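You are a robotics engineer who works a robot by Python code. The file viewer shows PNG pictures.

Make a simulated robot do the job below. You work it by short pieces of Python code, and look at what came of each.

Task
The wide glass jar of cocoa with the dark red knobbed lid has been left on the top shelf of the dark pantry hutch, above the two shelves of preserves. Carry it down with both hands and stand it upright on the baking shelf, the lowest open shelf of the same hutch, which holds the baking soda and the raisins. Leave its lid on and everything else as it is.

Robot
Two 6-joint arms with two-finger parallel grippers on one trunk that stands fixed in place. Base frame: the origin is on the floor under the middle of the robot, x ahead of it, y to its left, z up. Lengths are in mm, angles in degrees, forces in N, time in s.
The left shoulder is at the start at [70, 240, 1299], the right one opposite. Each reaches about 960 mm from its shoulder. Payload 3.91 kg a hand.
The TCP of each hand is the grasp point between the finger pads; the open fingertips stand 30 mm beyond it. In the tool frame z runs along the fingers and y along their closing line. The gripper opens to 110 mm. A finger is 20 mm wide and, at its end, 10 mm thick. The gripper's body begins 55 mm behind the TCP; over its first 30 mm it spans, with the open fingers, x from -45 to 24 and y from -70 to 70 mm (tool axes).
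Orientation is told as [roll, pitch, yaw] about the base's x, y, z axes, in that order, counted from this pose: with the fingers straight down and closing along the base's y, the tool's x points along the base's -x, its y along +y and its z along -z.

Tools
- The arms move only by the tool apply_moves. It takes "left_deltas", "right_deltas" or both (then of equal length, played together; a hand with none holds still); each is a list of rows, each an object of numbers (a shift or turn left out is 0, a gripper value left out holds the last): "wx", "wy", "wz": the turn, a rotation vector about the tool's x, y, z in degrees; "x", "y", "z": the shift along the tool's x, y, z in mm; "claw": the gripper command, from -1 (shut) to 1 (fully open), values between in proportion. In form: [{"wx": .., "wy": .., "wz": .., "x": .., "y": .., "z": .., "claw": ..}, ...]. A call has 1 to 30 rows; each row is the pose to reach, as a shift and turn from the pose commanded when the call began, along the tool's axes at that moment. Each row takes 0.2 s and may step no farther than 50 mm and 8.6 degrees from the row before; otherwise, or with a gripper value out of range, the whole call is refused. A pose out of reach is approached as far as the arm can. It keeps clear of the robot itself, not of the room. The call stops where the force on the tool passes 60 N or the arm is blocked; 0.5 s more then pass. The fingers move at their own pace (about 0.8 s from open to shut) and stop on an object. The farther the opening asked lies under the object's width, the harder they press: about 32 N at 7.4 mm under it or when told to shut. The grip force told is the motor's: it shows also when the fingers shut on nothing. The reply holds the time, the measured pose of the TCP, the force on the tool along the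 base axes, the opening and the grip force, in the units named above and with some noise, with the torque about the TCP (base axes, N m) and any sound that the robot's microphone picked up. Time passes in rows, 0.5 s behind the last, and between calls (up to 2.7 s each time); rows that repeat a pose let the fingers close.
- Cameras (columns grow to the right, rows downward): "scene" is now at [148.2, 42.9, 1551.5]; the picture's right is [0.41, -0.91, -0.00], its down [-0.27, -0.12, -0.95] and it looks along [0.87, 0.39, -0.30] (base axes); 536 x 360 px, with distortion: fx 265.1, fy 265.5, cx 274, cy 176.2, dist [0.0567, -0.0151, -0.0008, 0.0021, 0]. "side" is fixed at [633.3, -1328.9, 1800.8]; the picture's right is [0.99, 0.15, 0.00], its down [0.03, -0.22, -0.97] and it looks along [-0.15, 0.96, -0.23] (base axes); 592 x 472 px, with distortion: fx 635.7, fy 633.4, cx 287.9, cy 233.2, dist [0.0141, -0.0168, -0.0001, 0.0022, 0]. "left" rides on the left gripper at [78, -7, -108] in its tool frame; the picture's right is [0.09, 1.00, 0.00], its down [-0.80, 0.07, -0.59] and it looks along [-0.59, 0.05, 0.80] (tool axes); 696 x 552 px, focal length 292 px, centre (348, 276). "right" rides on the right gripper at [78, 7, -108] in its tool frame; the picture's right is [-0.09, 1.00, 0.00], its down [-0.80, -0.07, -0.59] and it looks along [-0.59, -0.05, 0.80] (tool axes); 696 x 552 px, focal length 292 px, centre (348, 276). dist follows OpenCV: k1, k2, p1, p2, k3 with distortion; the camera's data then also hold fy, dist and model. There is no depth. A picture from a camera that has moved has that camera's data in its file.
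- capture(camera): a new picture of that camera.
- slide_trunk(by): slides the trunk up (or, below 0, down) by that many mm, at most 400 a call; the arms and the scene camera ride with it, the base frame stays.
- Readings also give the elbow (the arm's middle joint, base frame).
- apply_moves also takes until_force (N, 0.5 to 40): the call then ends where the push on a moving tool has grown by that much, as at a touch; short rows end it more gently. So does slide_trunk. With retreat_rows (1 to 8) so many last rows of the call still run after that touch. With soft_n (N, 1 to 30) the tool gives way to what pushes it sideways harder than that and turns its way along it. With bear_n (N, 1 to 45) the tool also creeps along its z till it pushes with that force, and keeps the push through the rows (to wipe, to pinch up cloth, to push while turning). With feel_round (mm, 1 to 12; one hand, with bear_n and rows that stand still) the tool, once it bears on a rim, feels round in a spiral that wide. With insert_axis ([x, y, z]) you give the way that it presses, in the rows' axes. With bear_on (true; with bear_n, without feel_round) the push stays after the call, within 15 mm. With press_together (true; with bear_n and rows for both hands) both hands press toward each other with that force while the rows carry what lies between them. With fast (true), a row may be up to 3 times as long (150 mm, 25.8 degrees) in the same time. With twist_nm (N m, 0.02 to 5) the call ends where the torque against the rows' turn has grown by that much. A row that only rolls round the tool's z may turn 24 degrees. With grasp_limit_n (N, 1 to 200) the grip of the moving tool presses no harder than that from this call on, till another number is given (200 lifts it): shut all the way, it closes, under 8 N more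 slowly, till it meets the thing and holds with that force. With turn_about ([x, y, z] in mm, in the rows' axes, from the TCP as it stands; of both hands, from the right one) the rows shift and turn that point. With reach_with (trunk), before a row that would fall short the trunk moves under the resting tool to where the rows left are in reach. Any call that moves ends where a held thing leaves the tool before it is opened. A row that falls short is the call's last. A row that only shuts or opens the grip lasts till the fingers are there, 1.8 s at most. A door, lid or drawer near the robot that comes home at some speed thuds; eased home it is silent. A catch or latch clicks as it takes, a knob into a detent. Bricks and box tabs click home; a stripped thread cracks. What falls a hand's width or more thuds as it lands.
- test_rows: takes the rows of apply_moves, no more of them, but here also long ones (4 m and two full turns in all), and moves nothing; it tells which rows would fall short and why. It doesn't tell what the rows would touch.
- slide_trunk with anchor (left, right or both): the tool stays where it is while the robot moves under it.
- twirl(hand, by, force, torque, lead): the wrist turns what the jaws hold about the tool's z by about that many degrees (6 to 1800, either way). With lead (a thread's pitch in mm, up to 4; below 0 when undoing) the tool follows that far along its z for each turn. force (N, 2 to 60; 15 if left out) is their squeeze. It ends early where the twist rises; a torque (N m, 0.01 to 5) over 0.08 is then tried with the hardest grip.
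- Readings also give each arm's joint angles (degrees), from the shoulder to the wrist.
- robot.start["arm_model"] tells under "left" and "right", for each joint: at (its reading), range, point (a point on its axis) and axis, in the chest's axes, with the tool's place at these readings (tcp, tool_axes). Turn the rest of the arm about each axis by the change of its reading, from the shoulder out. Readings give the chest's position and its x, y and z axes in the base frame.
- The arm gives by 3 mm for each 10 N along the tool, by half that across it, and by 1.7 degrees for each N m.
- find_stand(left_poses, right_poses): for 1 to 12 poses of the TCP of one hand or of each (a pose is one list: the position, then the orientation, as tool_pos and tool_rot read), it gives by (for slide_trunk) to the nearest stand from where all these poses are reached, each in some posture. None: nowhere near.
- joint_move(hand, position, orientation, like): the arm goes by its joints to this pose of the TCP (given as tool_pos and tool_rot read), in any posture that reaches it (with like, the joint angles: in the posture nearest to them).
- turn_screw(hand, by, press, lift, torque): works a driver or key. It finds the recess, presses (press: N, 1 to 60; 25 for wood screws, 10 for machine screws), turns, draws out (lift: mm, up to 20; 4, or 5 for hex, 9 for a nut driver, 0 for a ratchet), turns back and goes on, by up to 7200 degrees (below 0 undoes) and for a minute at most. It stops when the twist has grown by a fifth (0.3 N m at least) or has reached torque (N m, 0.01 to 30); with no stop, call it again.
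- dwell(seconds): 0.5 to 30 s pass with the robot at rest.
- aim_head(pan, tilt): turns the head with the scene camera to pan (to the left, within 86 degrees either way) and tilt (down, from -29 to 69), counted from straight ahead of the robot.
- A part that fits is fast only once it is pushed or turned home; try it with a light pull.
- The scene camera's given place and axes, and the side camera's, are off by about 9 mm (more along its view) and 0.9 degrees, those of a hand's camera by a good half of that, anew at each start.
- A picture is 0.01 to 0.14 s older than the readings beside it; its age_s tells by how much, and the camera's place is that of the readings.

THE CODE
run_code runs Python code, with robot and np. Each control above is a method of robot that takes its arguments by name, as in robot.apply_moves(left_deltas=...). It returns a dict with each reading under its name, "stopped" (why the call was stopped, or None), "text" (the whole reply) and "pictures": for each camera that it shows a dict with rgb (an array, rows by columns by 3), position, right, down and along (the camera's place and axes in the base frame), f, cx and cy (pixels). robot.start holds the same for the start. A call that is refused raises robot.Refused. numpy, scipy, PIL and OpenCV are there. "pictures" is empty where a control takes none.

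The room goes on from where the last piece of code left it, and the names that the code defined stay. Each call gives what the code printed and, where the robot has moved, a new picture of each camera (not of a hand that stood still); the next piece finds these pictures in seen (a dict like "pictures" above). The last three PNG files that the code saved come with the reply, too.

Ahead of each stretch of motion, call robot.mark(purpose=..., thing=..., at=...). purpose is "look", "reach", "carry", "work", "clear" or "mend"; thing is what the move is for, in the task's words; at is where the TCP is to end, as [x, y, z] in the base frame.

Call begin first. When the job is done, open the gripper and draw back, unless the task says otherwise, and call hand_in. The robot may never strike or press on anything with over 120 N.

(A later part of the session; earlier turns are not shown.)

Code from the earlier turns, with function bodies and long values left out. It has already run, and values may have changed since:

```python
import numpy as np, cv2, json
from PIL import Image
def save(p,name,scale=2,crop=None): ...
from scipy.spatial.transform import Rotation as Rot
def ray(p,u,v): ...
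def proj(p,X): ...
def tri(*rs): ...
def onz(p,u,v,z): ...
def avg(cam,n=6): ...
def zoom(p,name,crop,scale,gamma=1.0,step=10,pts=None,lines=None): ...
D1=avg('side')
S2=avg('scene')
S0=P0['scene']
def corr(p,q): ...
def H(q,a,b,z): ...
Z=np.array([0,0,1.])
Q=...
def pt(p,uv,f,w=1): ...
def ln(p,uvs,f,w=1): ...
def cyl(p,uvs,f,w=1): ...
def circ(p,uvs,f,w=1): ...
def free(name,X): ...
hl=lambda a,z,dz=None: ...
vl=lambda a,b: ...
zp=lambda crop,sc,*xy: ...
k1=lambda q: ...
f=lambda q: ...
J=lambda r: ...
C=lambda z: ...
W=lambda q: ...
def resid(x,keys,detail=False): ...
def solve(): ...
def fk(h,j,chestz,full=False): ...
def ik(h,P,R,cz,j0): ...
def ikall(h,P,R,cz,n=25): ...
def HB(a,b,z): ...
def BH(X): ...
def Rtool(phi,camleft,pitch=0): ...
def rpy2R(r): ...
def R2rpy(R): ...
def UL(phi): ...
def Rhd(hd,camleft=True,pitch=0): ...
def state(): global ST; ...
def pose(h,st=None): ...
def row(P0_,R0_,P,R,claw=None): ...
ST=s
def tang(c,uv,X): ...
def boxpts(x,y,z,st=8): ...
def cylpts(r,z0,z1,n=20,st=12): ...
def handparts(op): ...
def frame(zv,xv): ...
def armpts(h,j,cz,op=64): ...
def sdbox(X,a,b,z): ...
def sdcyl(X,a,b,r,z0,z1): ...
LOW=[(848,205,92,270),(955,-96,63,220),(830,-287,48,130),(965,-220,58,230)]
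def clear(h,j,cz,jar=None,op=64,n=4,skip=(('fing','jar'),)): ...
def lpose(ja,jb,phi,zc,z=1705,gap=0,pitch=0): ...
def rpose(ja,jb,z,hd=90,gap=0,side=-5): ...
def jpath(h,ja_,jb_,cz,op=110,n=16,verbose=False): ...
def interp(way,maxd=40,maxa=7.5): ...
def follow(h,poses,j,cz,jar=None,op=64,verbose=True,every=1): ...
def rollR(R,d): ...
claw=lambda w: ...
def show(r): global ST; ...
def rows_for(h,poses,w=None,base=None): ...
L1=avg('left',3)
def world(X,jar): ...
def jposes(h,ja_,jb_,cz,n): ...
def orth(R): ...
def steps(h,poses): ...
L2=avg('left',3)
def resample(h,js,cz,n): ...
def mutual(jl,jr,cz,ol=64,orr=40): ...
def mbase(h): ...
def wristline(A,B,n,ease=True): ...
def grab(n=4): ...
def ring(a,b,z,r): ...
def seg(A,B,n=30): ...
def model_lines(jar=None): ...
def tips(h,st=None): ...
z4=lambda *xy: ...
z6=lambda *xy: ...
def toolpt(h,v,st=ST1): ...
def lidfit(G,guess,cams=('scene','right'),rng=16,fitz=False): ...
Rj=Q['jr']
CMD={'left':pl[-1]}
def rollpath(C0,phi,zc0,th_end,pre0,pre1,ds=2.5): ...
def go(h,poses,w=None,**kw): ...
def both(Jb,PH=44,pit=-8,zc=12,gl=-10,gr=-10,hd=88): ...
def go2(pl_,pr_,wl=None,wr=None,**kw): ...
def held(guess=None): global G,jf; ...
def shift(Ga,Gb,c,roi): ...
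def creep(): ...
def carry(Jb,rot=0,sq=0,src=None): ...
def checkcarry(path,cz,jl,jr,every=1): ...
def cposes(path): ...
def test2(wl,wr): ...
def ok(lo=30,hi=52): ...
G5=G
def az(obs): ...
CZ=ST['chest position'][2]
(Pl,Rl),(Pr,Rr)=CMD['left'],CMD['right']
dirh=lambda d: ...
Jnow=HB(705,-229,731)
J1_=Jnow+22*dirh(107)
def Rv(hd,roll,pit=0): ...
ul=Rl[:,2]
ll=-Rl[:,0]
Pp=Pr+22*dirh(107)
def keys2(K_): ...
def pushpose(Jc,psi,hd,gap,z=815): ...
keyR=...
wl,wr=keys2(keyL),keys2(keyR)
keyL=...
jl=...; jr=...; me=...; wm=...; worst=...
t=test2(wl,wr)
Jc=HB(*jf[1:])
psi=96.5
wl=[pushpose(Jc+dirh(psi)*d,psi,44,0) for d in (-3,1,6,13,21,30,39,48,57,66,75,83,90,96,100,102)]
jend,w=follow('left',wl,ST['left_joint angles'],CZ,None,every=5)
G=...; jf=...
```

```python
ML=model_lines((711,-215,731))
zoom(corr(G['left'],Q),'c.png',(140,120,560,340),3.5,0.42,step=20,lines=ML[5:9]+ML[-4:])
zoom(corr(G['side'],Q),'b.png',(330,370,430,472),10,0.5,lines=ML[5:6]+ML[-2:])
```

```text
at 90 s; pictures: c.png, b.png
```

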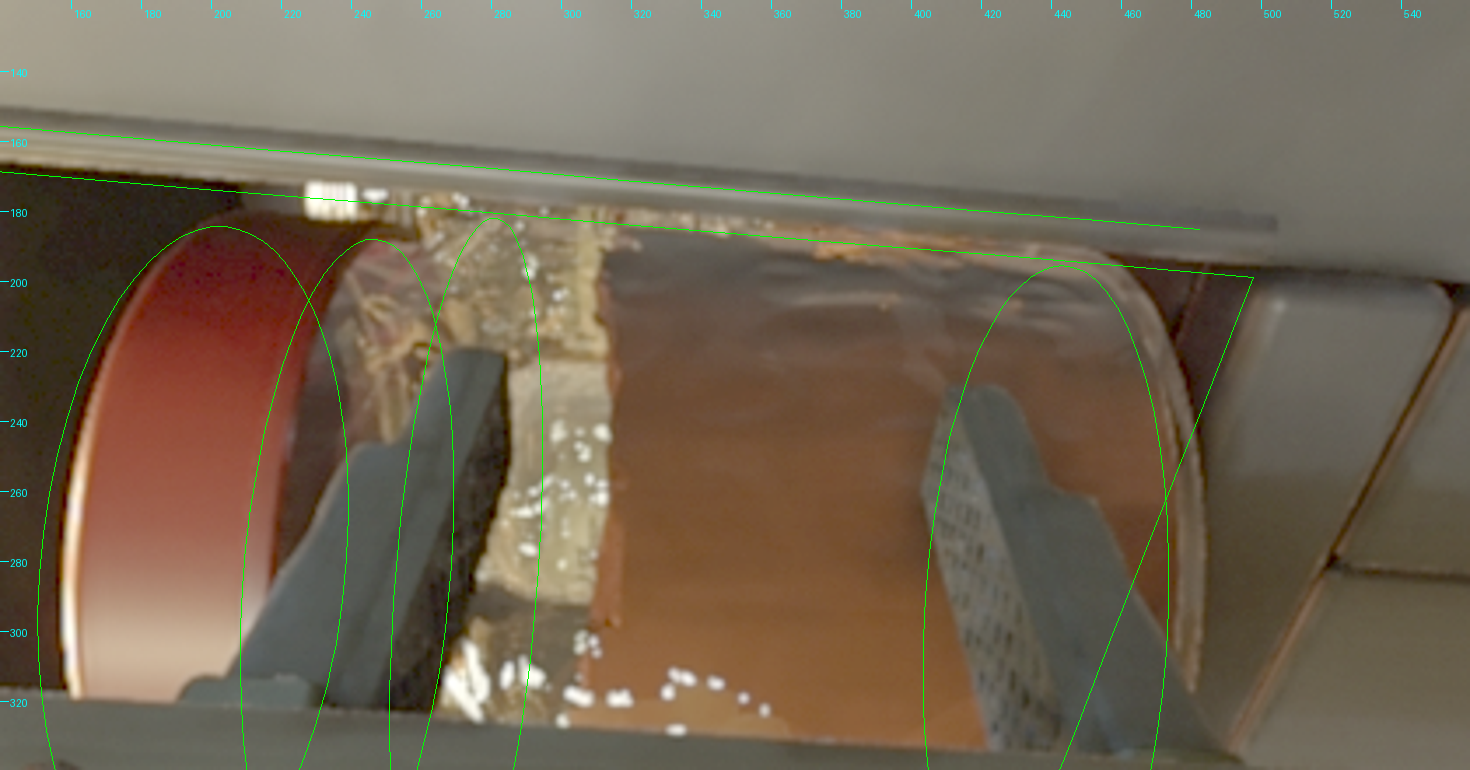

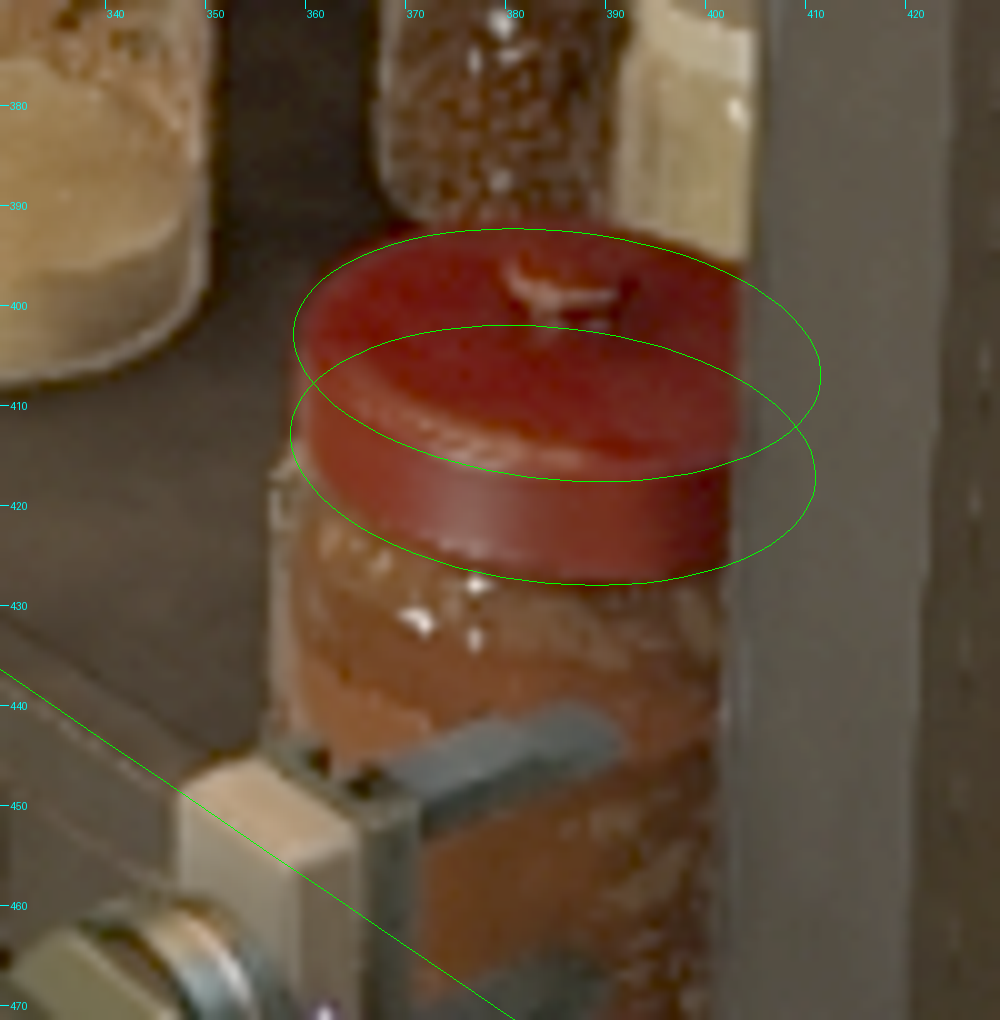

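```python
Jc=HB(713.5,-216.5,731);psi=96.5
wl=[pushpose(Jc+dirh(psi)*d,psi,44,0) for d in (-2,2,7,14,22,31,40,49,58,67,76,85,93,100,105,107)]
print('aim',BH(Jc+dirh(psi)*102))
jend,w=follow('left',wl,ST['left_joint angles'],CZ,None,every=15)
if w[0]>=12:
    robot.mark(purpose="work",thing="jar of cocoa, pushed fully onto the baking shelf",at=[float(v) for v in wl[-1][0]])
    go('left',wl)
    G=grab(4);jf=lidfit(G,BH(Jc+dirh(psi)*102),('scene','side'),rng=20);print(jf,HB(*jf[1:]))
    ML=model_lines(jf[1:]);LW=[ring(805,-284,Q['z1']+35,52),ring(805,-284,858,25)]
    zoom(corr(G['scene'],Q),'a.png',(120,110,370,260),6,0.5,step=20,lines=ML[5:9]+ML[-4:]+LW)
    zoom(corr(G['left'],Q),'c.png',(140,0,560,340),3.5,0.42,step=20,lines=ML[5:9]+ML[-4:]+LW)
    zoom(corr(G['side'],Q),'b.png',(260,320,440,472),7,0.5,lines=ML[5:6]+ML[-4:])
```

```text
aim [ 776.8 -136.5  731. ]
   0 [ 632.7 -290.2  815. ] [ 78.2 -19.3   0.   95.2 -63.3 -83.9  93.5] 0 [(19, 'fing', 'stileR'), (46, 'fing', 'cab'), (60, 'fing', 'wallR')]
   15 [ 700.3 -204.8  815. ] [ 78.2  -3.6   0.  100.6 -47.6 -88.7  90.3] 0 [(36, 'body', 'cab'), (38, 'fing', 'cab'), (66, 'box', 'cab')]
t 93.2 stopped None chest 517.3
  left [642.8, 348.8, 814.8] [ 701.7 -206.2  814.8] [-90.2, -0.4, 133.2] F [2.3, -7.7, -0.7] M [0.27, 0.11, -0.2] w 63.9 J [78.5, -3.3, 0.0, 100.6, -46.4, -88.6, 90.0]
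  right [653.6, -77.7, 826.3] [ 408.5 -516.1  826.3] [90.3, -0.1, -28.9] F [-0.5, 0.7, -0.5] M [0.0, 0.0, -0.03] w 40.1 J [81.5, 0.3, 0.0, 88.9, 61.9, -85.1, 81.3]
   ["left joints allow a turn about the tool's z of: [260.0, -80.0]", 'stops so far: 1']
[   0.8  766.8 -126.   731. ] [632.4 451.6 731. ]
at 93 s; pictures: scene, left, side, a.png, c.png, b.png
```

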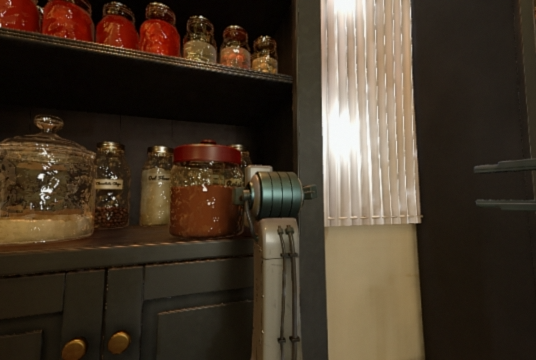

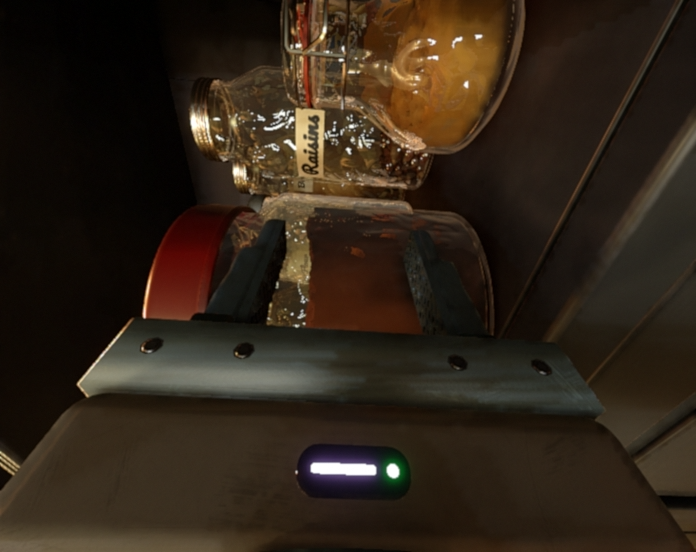

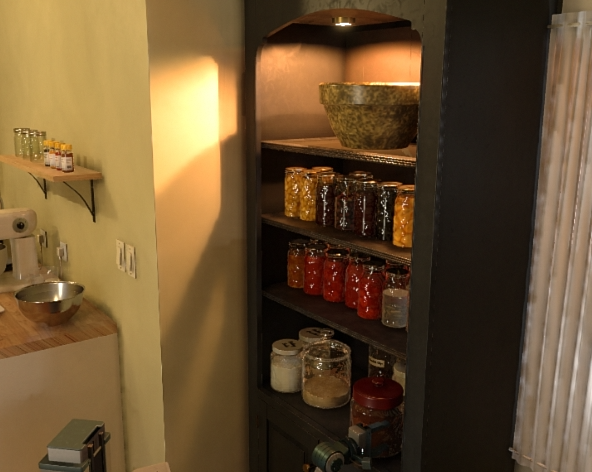

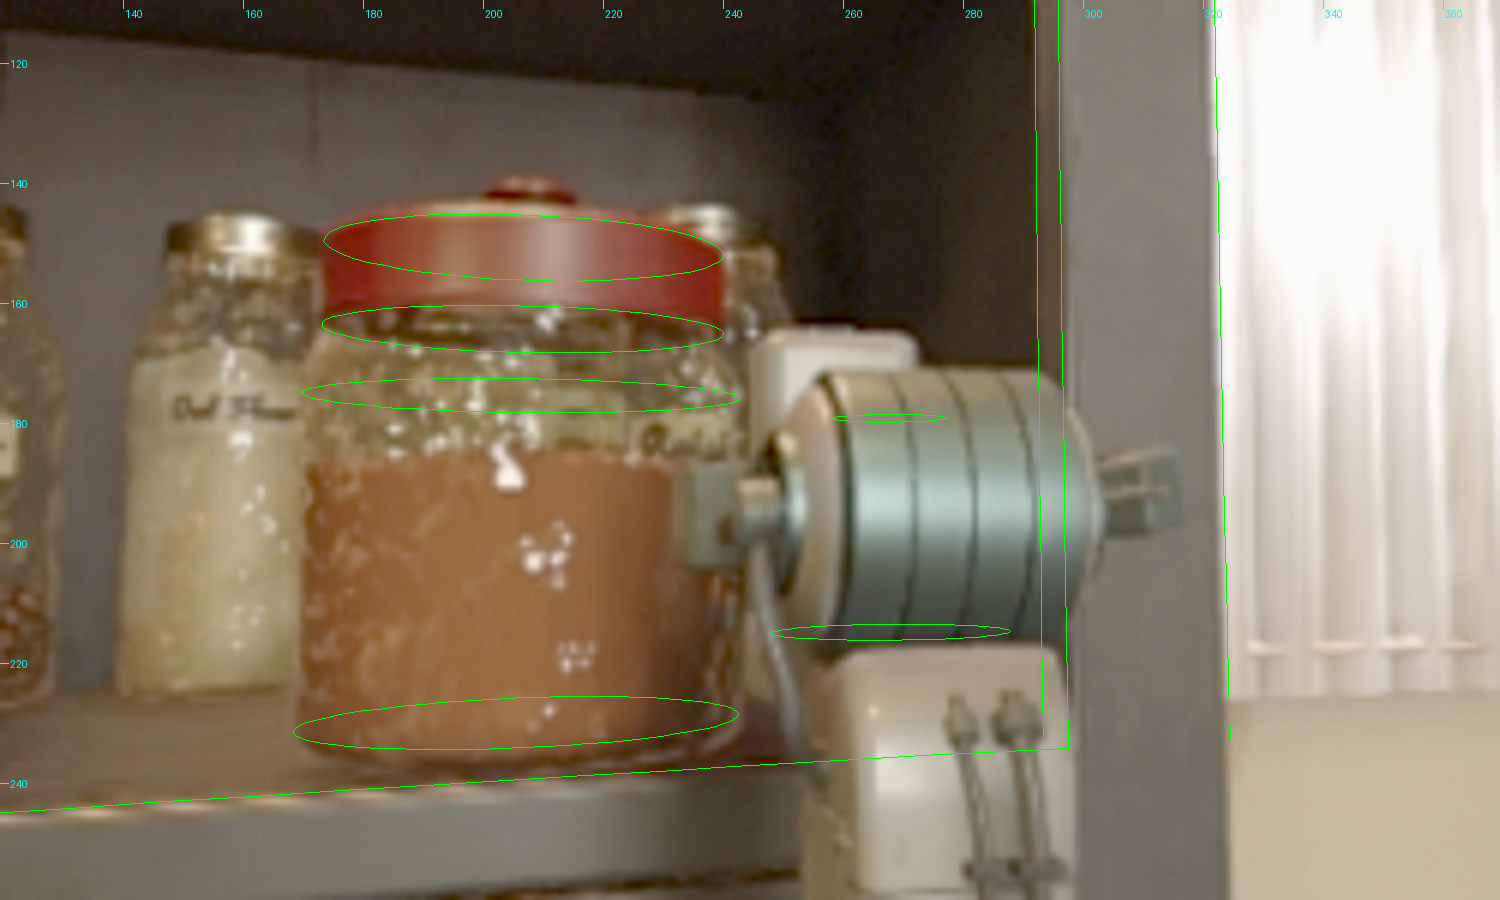

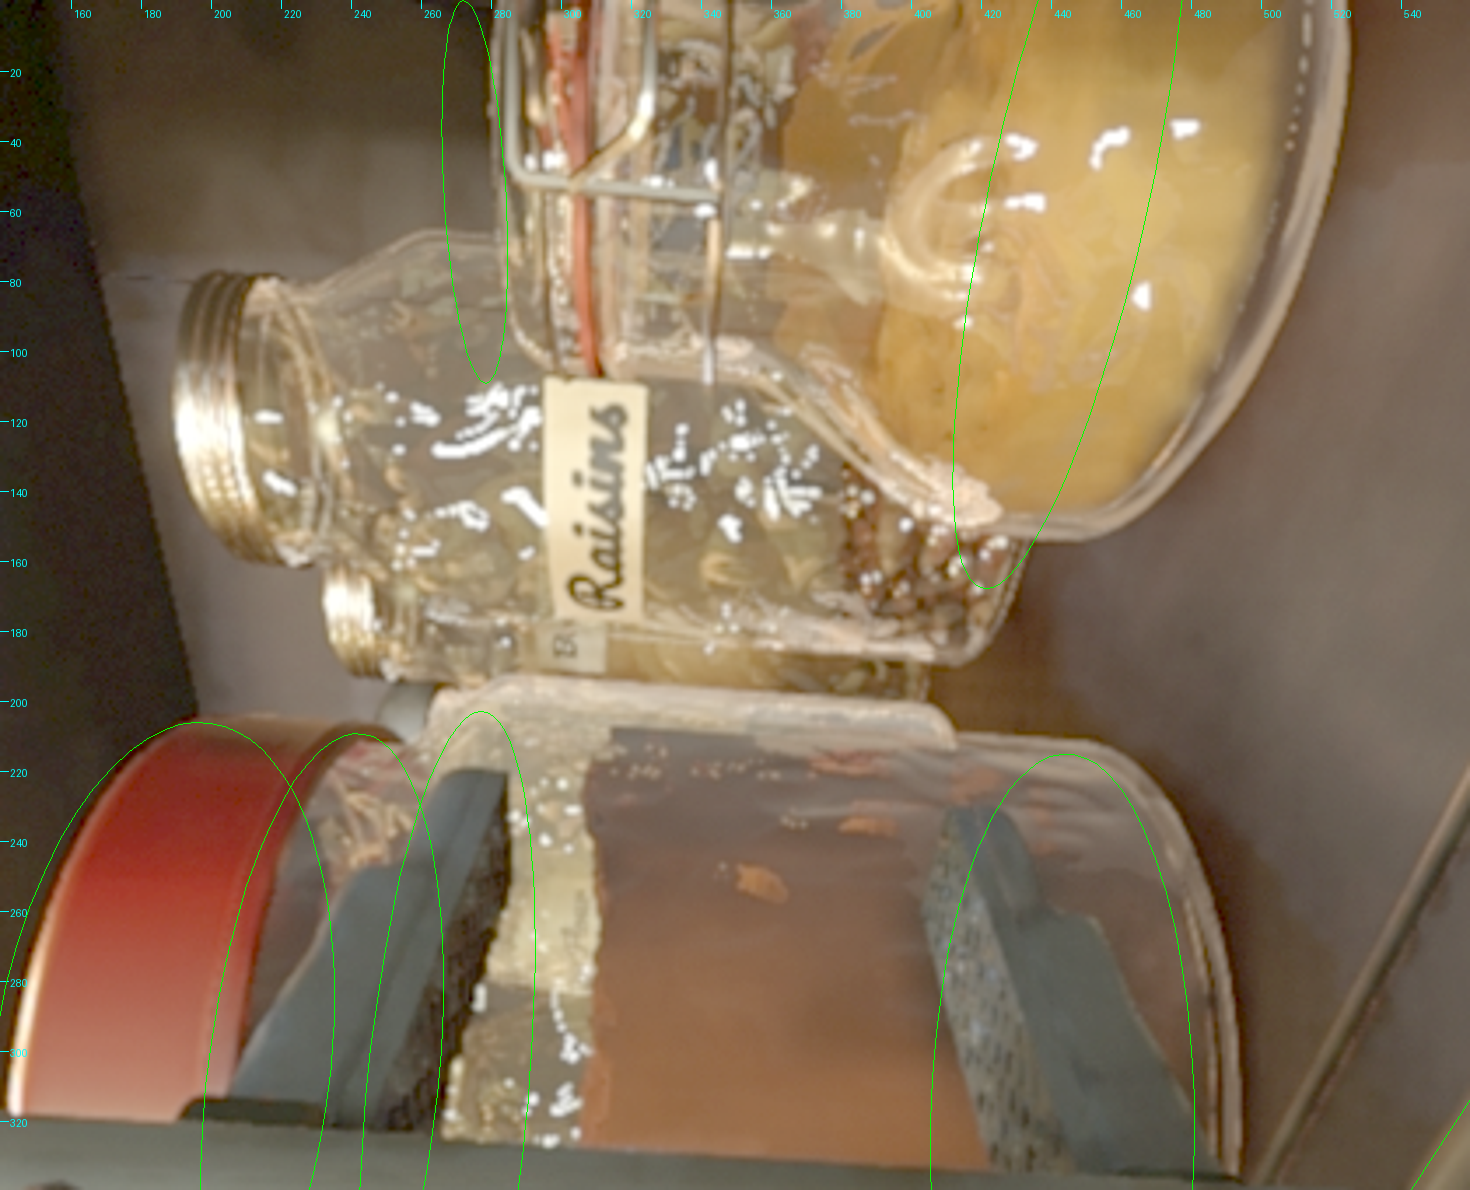

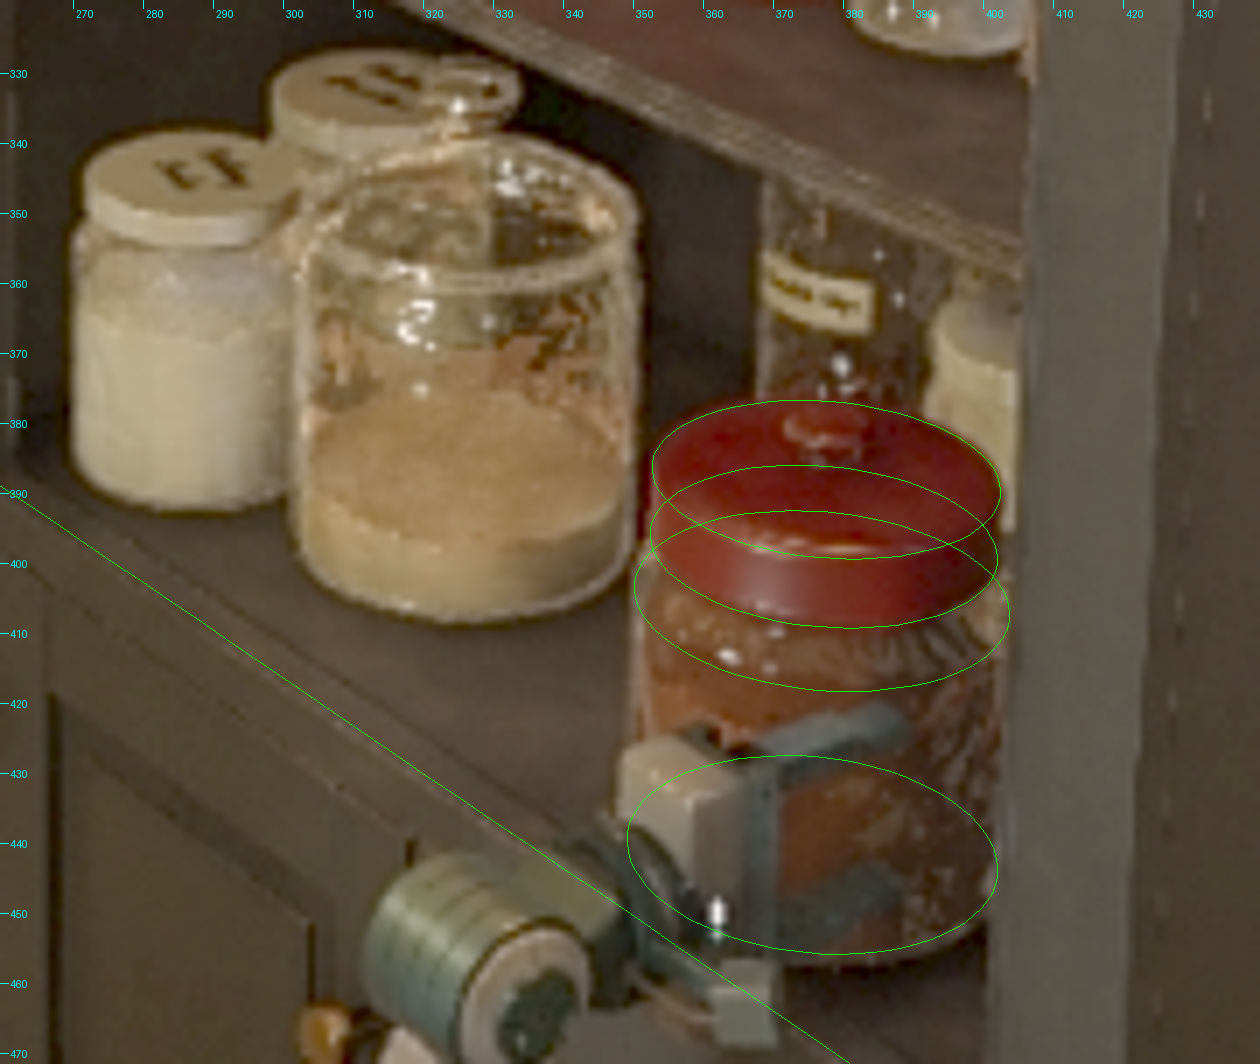

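```python
Jc=HB(767,-126.5,731);psi=62
wl=[pushpose(Jc,104,44,3),pushpose(Jc,95,44,8),pushpose(Jc,80,44,9),pushpose(Jc,66,44,7),pushpose(Jc,psi,44,2)]+[pushpose(Jc+dirh(psi)*d,psi,44,0) for d in (3,8,13,16,17)]
jend,w=follow('left',wl,ST['left_joint angles'],CZ,None,every=3)
robot.mark(purpose="work",thing="jar of cocoa, pushed fully onto the baking shelf",at=[float(v) for v in wl[-1][0]])
go('left',wl)
if ST['stopped'] is None:
    (Pl,Rl),(Pr,Rr)=CMD['left'],CMD['right']
    El=(HB(580,-205,822),Rhd(22,False,4))
    ts=(.08,.25,.5,.75,.93,1);w_=Rot.from_matrix(Rl.T@El[1]).as_rotvec()
    wl=[(Pl+(El[0]-Pl)*t,Rl@Rot.from_rotvec(w_*t).as_matrix()) for t in ts];wr=[(Pr+np.array([-25,-40,0])*t,Rr) for t in ts]
    jend,w=follow('left',wl,ST['left_joint angles'],CZ,None,op=110,every=2);t=test2(wl,wr);print(t)
    if t.startswith('every') and w[0]>10:
        robot.mark(purpose="clear",thing="jar of cocoa",at=[float(v) for v in El[0]])
        go2(wl,wr,110,110)
    G=grab(5);jf=lidfit(G,(780,-122,731),('scene','side'),rng=12);print(jf,HB(*jf[1:]))
    ML=model_lines(jf[1:]);LW=[ring(805,-284,Q['z1']+35,52),ring(805,-284,856,25)]
    zoom(corr(G['scene'],Q),'a.png',(120,110,370,260),6,0.5,step=20,lines=LW)
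    zoom(corr(G['left'],Q),'c.png',(140,40,560,380),3.5,0.42,step=20,lines=ML[5:6]+LW)
    zoom(corr(G['side'],Q),'b.png',(260,320,440,472),7,0.5,lines=ML[5:6]+ML[-4:])
```

```text
0 [ 694.5 -207.2  815. ] [ 78.2  -4.6   0.  100.9 -48.5 -88.8  90. ] 0 [(38, 'fing', 'cab'), (41, 'body', 'cab'), (69, 'box', 'cab')]
   3 [ 655.8 -167.1  815. ] [ 78.2  -5.2   0.  109.7 -49.3 -94.5  83.2] 0 [(42, 'fing', 'cab'), (79, 'body', 'cab'), (96, 'box', 'cab')]
   6 [ 668.1 -156.9  815. ] [ 78.3  -2.2   0.  109.6 -46.4 -95.2  83.9] 0 [(38, 'fing', 'cab'), (67, 'body', 'cab'), (86, 'box', 'cab')]
   9 [ 676.7 -154.3  815. ] [ 78.2  -0.7   0.  109.  -44.9 -95.1  84.7] 0 [(38, 'fing', 'cab'), (58, 'body', 'cab'), (80, 'box', 'cab')]
t 95.5 stopped None chest 517.3
  left [586.4, 368.8, 815.6] [ 675.8 -152.2  815.6] [-90.5, 0.0, 133.6] F [-3.3, -6.5, -0.1] M [0.19, -0.09, 0.02] w 63.9 J [78.5, -0.3, 0.0, 109.4, -44.0, -95.1, 84.6]
  right [653.9, -76.4, 828.7] [ 409.6 -515.4  828.7] [90.3, -0.1, -28.9] F [-0.4, 0.1, -0.2] M [0.02, -0.02, 0.02] w 40.1 J [81.5, 0.3, 0.0, 88.9, 61.9, -85.1, 81.3]
   ["left joints allow a turn about the tool's z of: [250.0, -80.0]", 'stops so far: 1']
   0 [ 669.  -158.3  815.6] [ 78.2  -1.5   0.  110.1 -44.  -95.5  84. ] 0 [(16, 'fing', 'cab'), (65, 'body', 'cab'), (85, 'box', 'cab')]
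   2 [ 628.4 -179.6  818.5] [ 78.4  -5.7   0.  114.9 -38.9 -97.8  80.9] 0 [(30, 'fing', 'cab'), (98, 'body', 'cab'), (110, 'box', 'cab')]
   4 [ 586.8 -201.4  821.5] [  78.8  -10.1    0.   118.8  -33.8 -100.1   78.5] 0 [(63, 'fing', 'cab'), (109, 'fing', 'stileR'), (131, 'body', 'cab')]
   5 [ 580. -205.  822.] [  78.8  -10.8    0.   119.4  -33.  -100.5   78.2] 0 [(69, 'fing', 'cab'), (110, 'fing', 'stileR'), (136, 'body', 'cab')]
every row is in reach
t 97.3 stopped None chest 517.3
  left [554.2, 266.9, 820.7] [ 581.1 -201.7  820.7] [-94.1, 0.1, 111.8] F [-0.7, 0.1, 0.1] M [-0.03, -0.03, 0.03] w 110.0 J [79.2, -10.0, 0.0, 119.4, -32.0, -100.9, 78.7]
  right [628.4, -116.4, 827.3] [ 363.3 -525.8  827.3] [90.1, 0.2, -28.9] F [0.2, 0.1, -0.1] M [0.0, 0.02, -0.03] w 110.1 J [80.8, 5.9, 0.0, 93.3, 67.2, -86.7, 85.0]
   ["left joints allow a turn about the tool's z of: [250.0, -90.0]", "right joints allow a turn about the tool's z of: [80.0, -250.0]", 'stops so far: 1']
[   0.8  779.  -119.   731. ] [636.1 465.2 731. ]
at 97 s; pictures: scene, right, left, side, a.png, c.png, b.png
```

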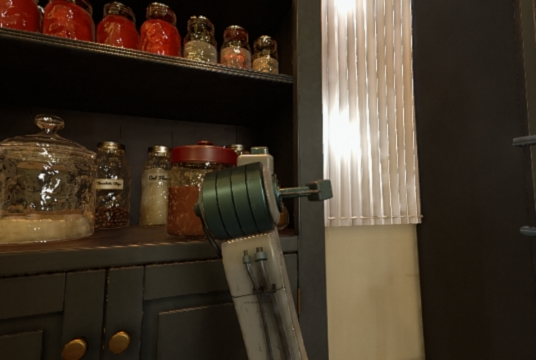

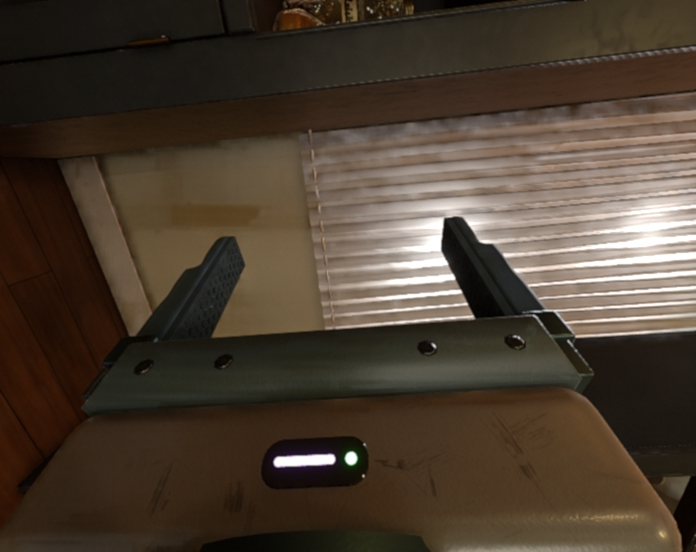

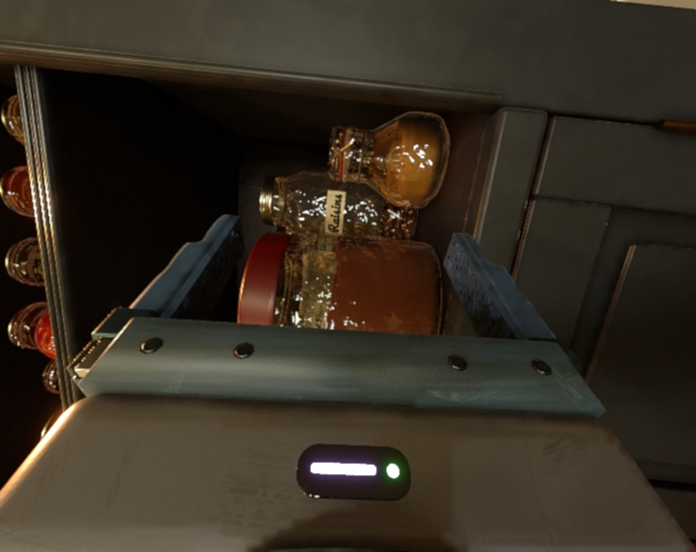

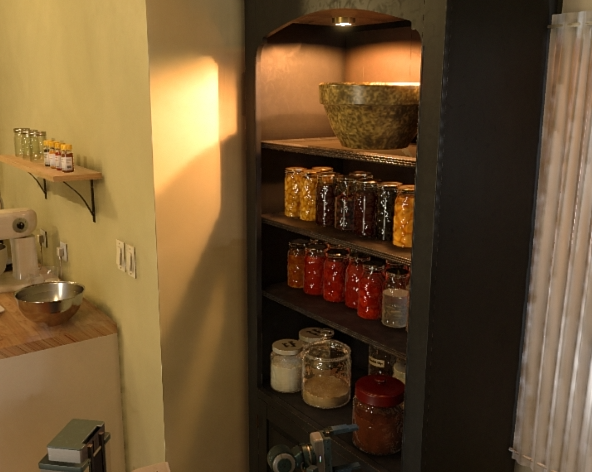

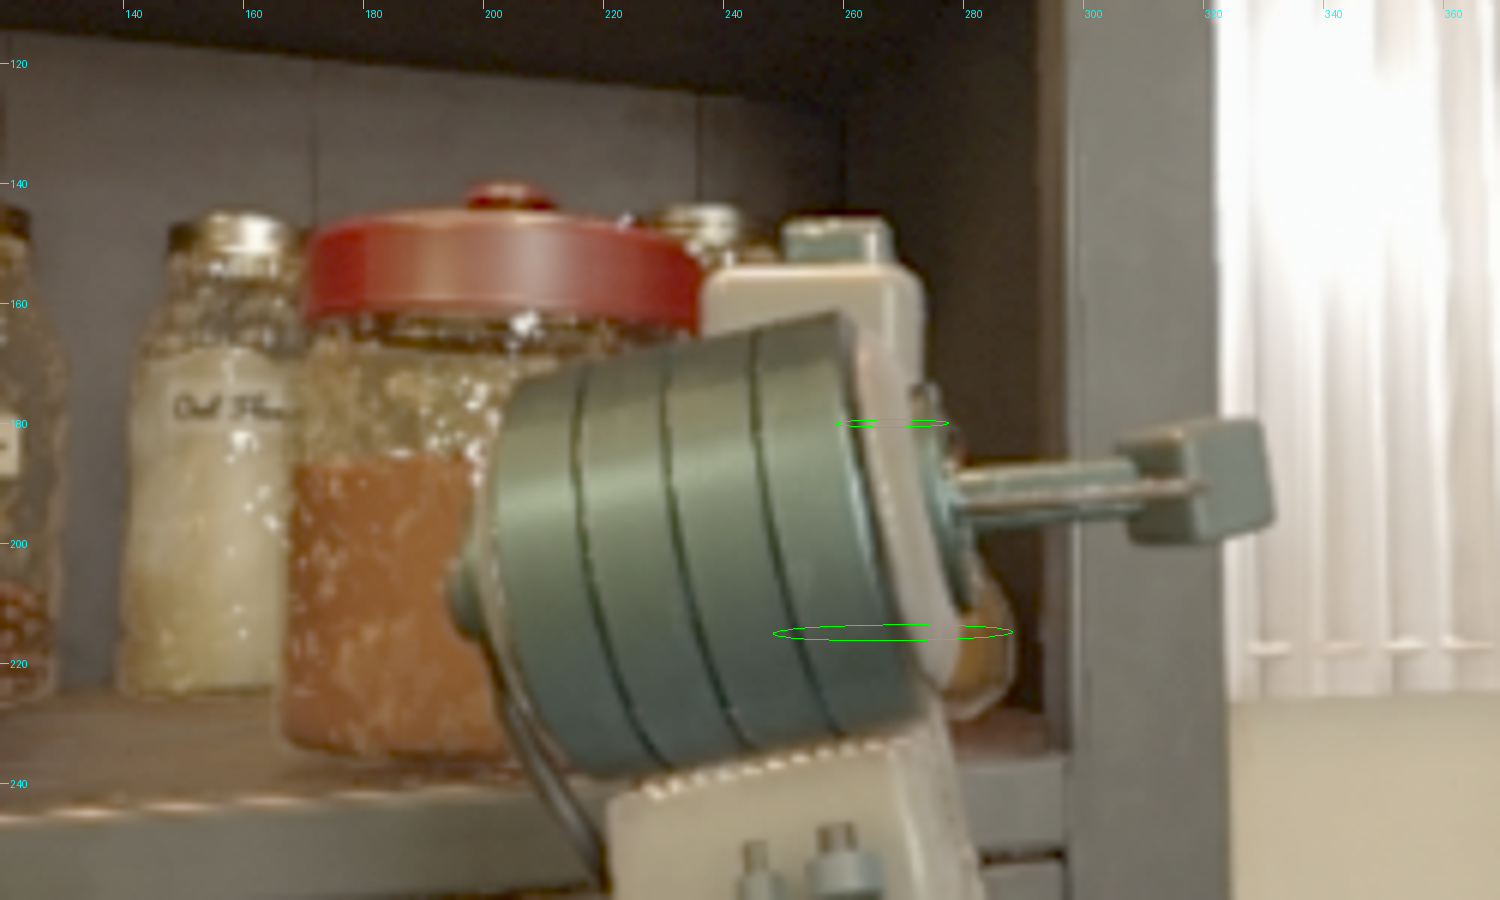

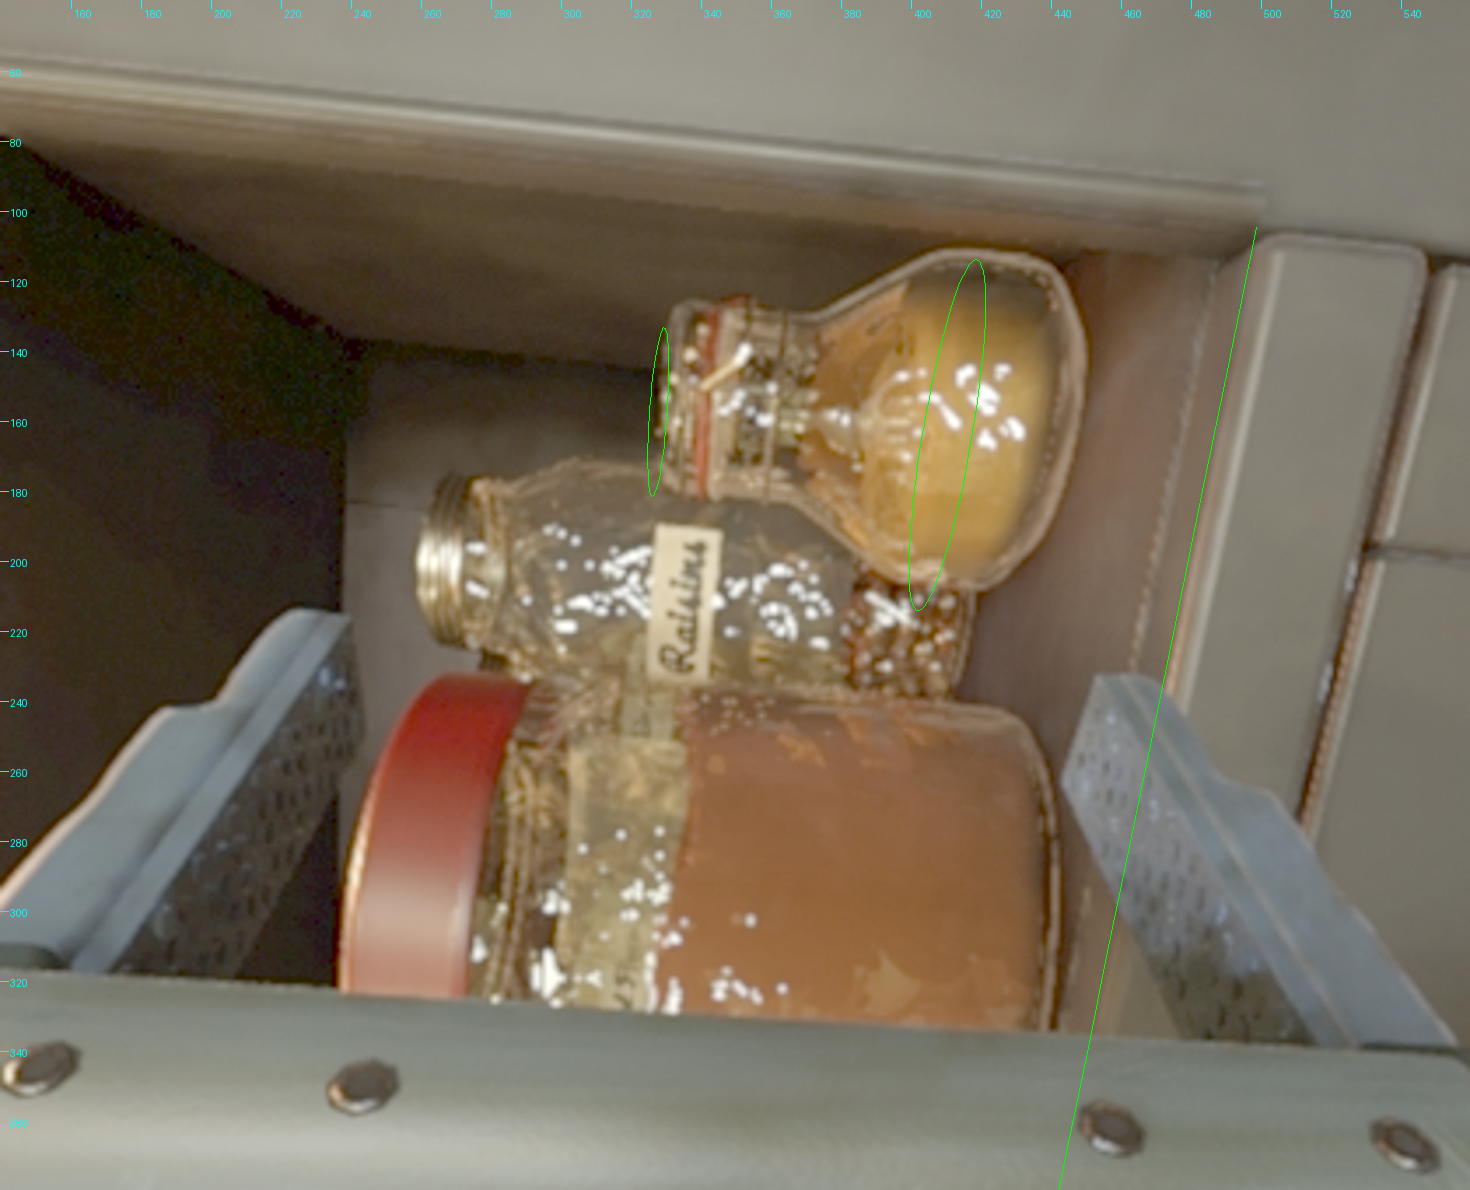

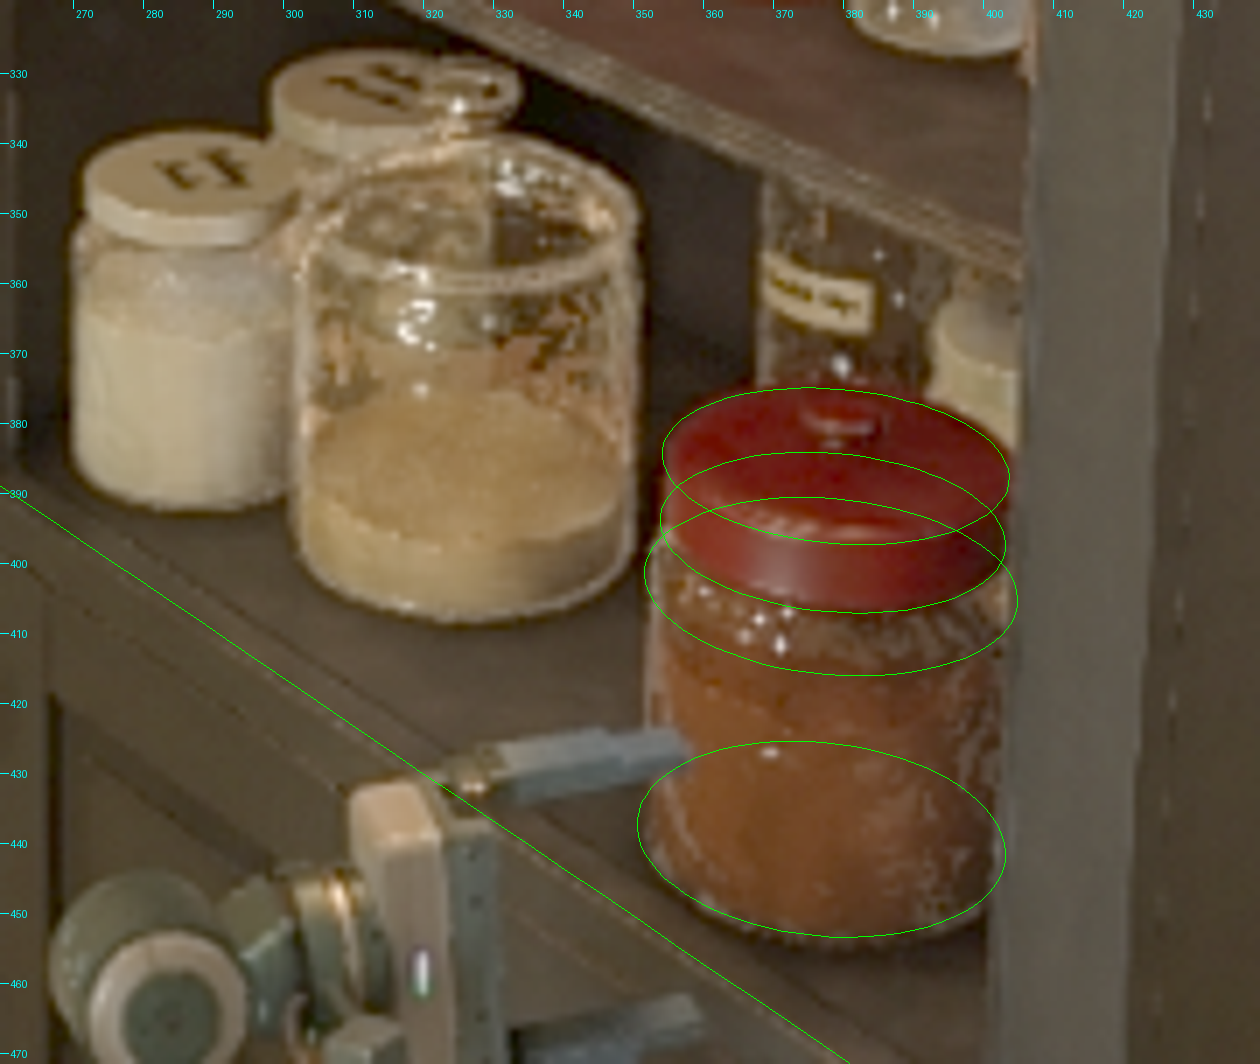

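```python
def tile(p,X,half,g=.5):
    c=corr(p,Q);v=X-c['position'];v/=np.linalg.norm(v);r=np.cross(v,Z);r/=np.linalg.norm(r);dn=np.cross(v,r)
    t=np.linspace(-half,half,480);U,V=np.meshgrid(t,t);uv=proj(c,(X+U[...,None]*r+V[...,None]*dn).reshape(-1,3)).reshape(480,480,2).astype(np.float32)
    vb=BH(v);im=np.ascontiguousarray(cv2.remap((255*(p['rgb']/255.)**g).astype(np.uint8),uv[...,0],uv[...,1],cv2.INTER_CUBIC))
    cv2.putText(im,'az %.0f el %.0f'%(np.degrees(np.arctan2(-vb[1],vb[0])),np.degrees(np.arcsin(vb[2]))),(5,20),0,.6,(0,255,255),1);return im
X=HB(806,-285,810)
Image.fromarray(np.vstack([np.hstack([tile(p,X,85) for p in (S0,S2,L2)]),np.hstack([tile(p,X,85) for p in (L1,G5['right'],G['left'])])])).save('a.png')
f=lambda p:(255*(p['rgb'][50:472,240:440]/255.)**.6).astype(np.uint8)
d=np.clip(np.abs(f(D1).astype(int)-f(G['side']))*3,0,255).astype(np.uint8)
Image.fromarray(np.hstack([f(D1),f(G['side']),d])).resize((1500,1055),Image.BICUBIC).save('b.png')
```

```text
at 97 s; pictures: a.png, b.png
```

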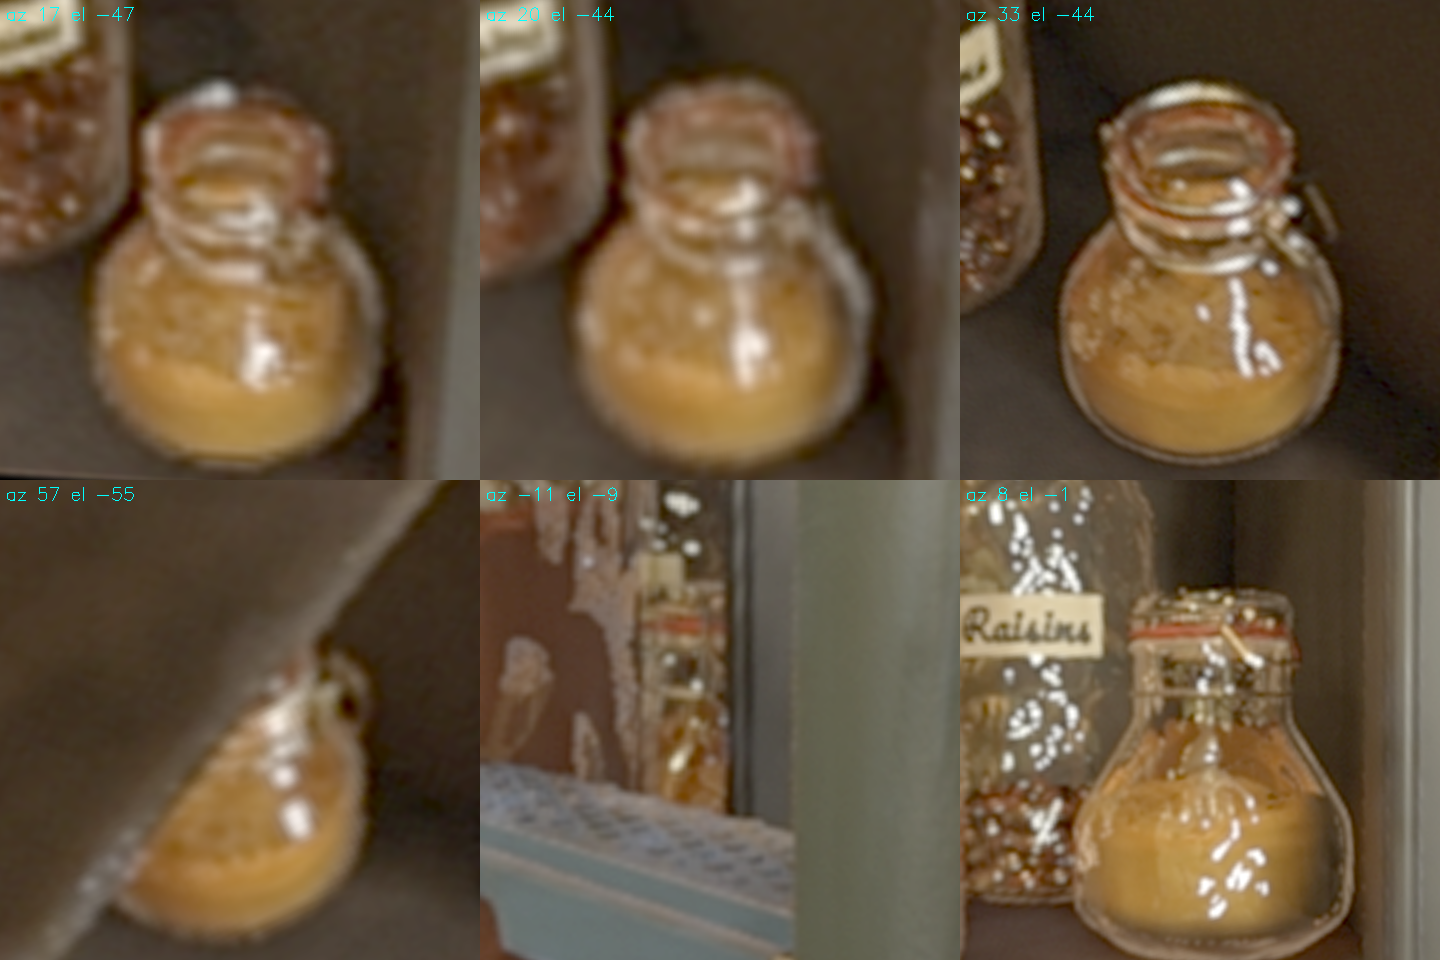

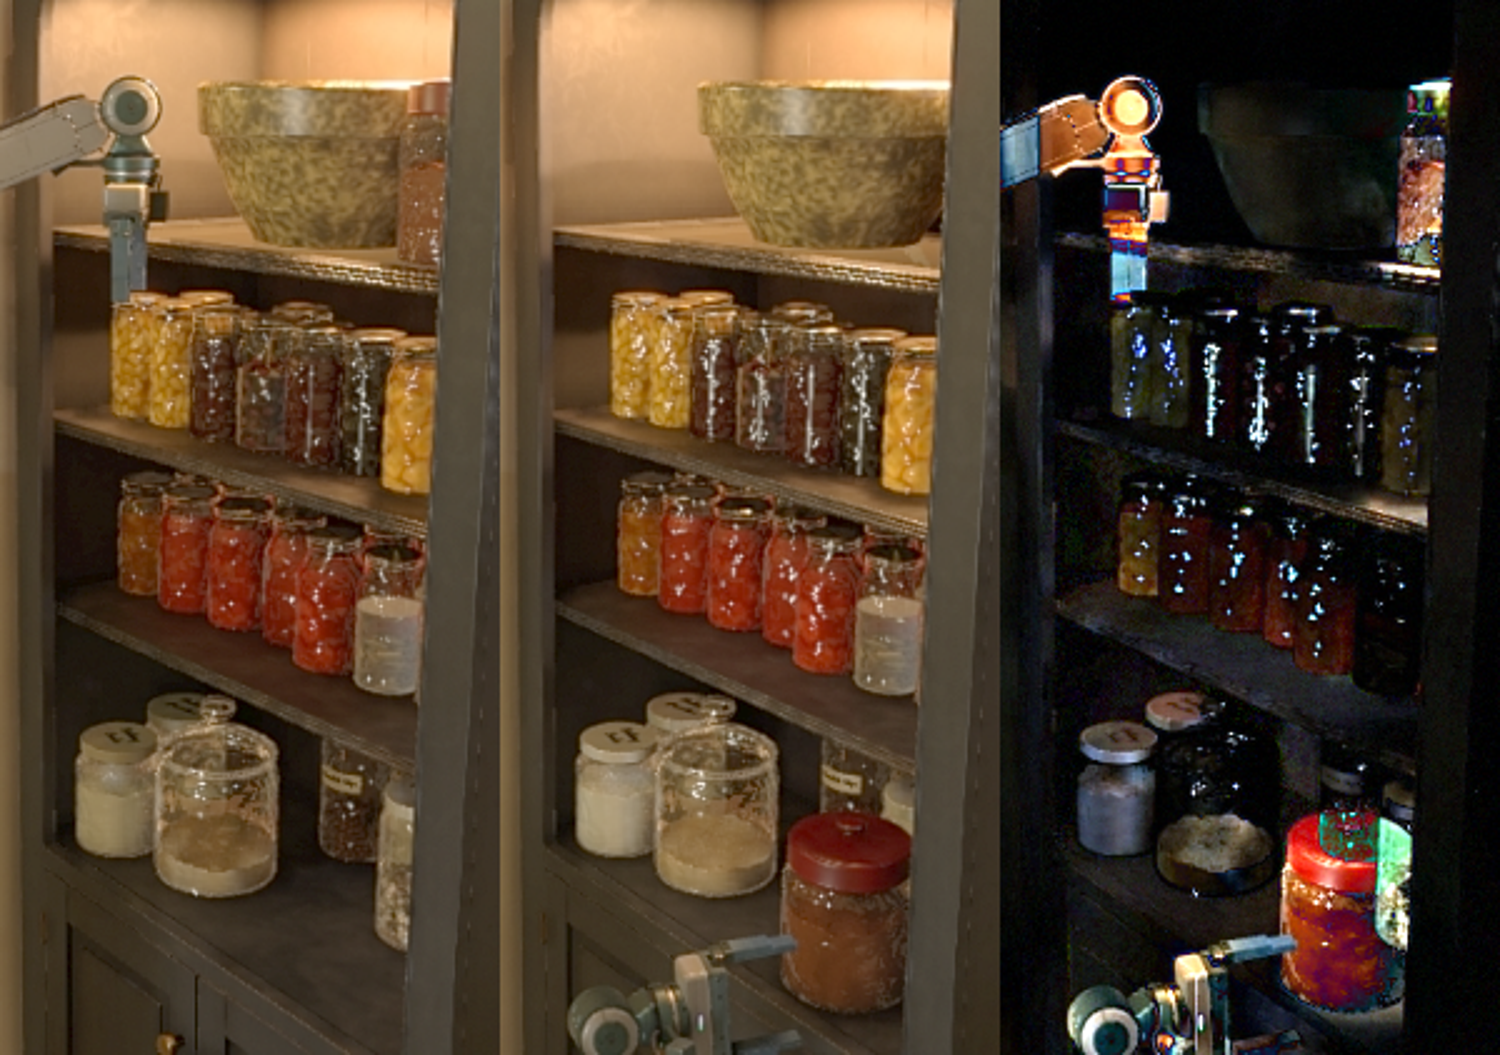

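Request:
hand_in()

```text
Handed in.
```

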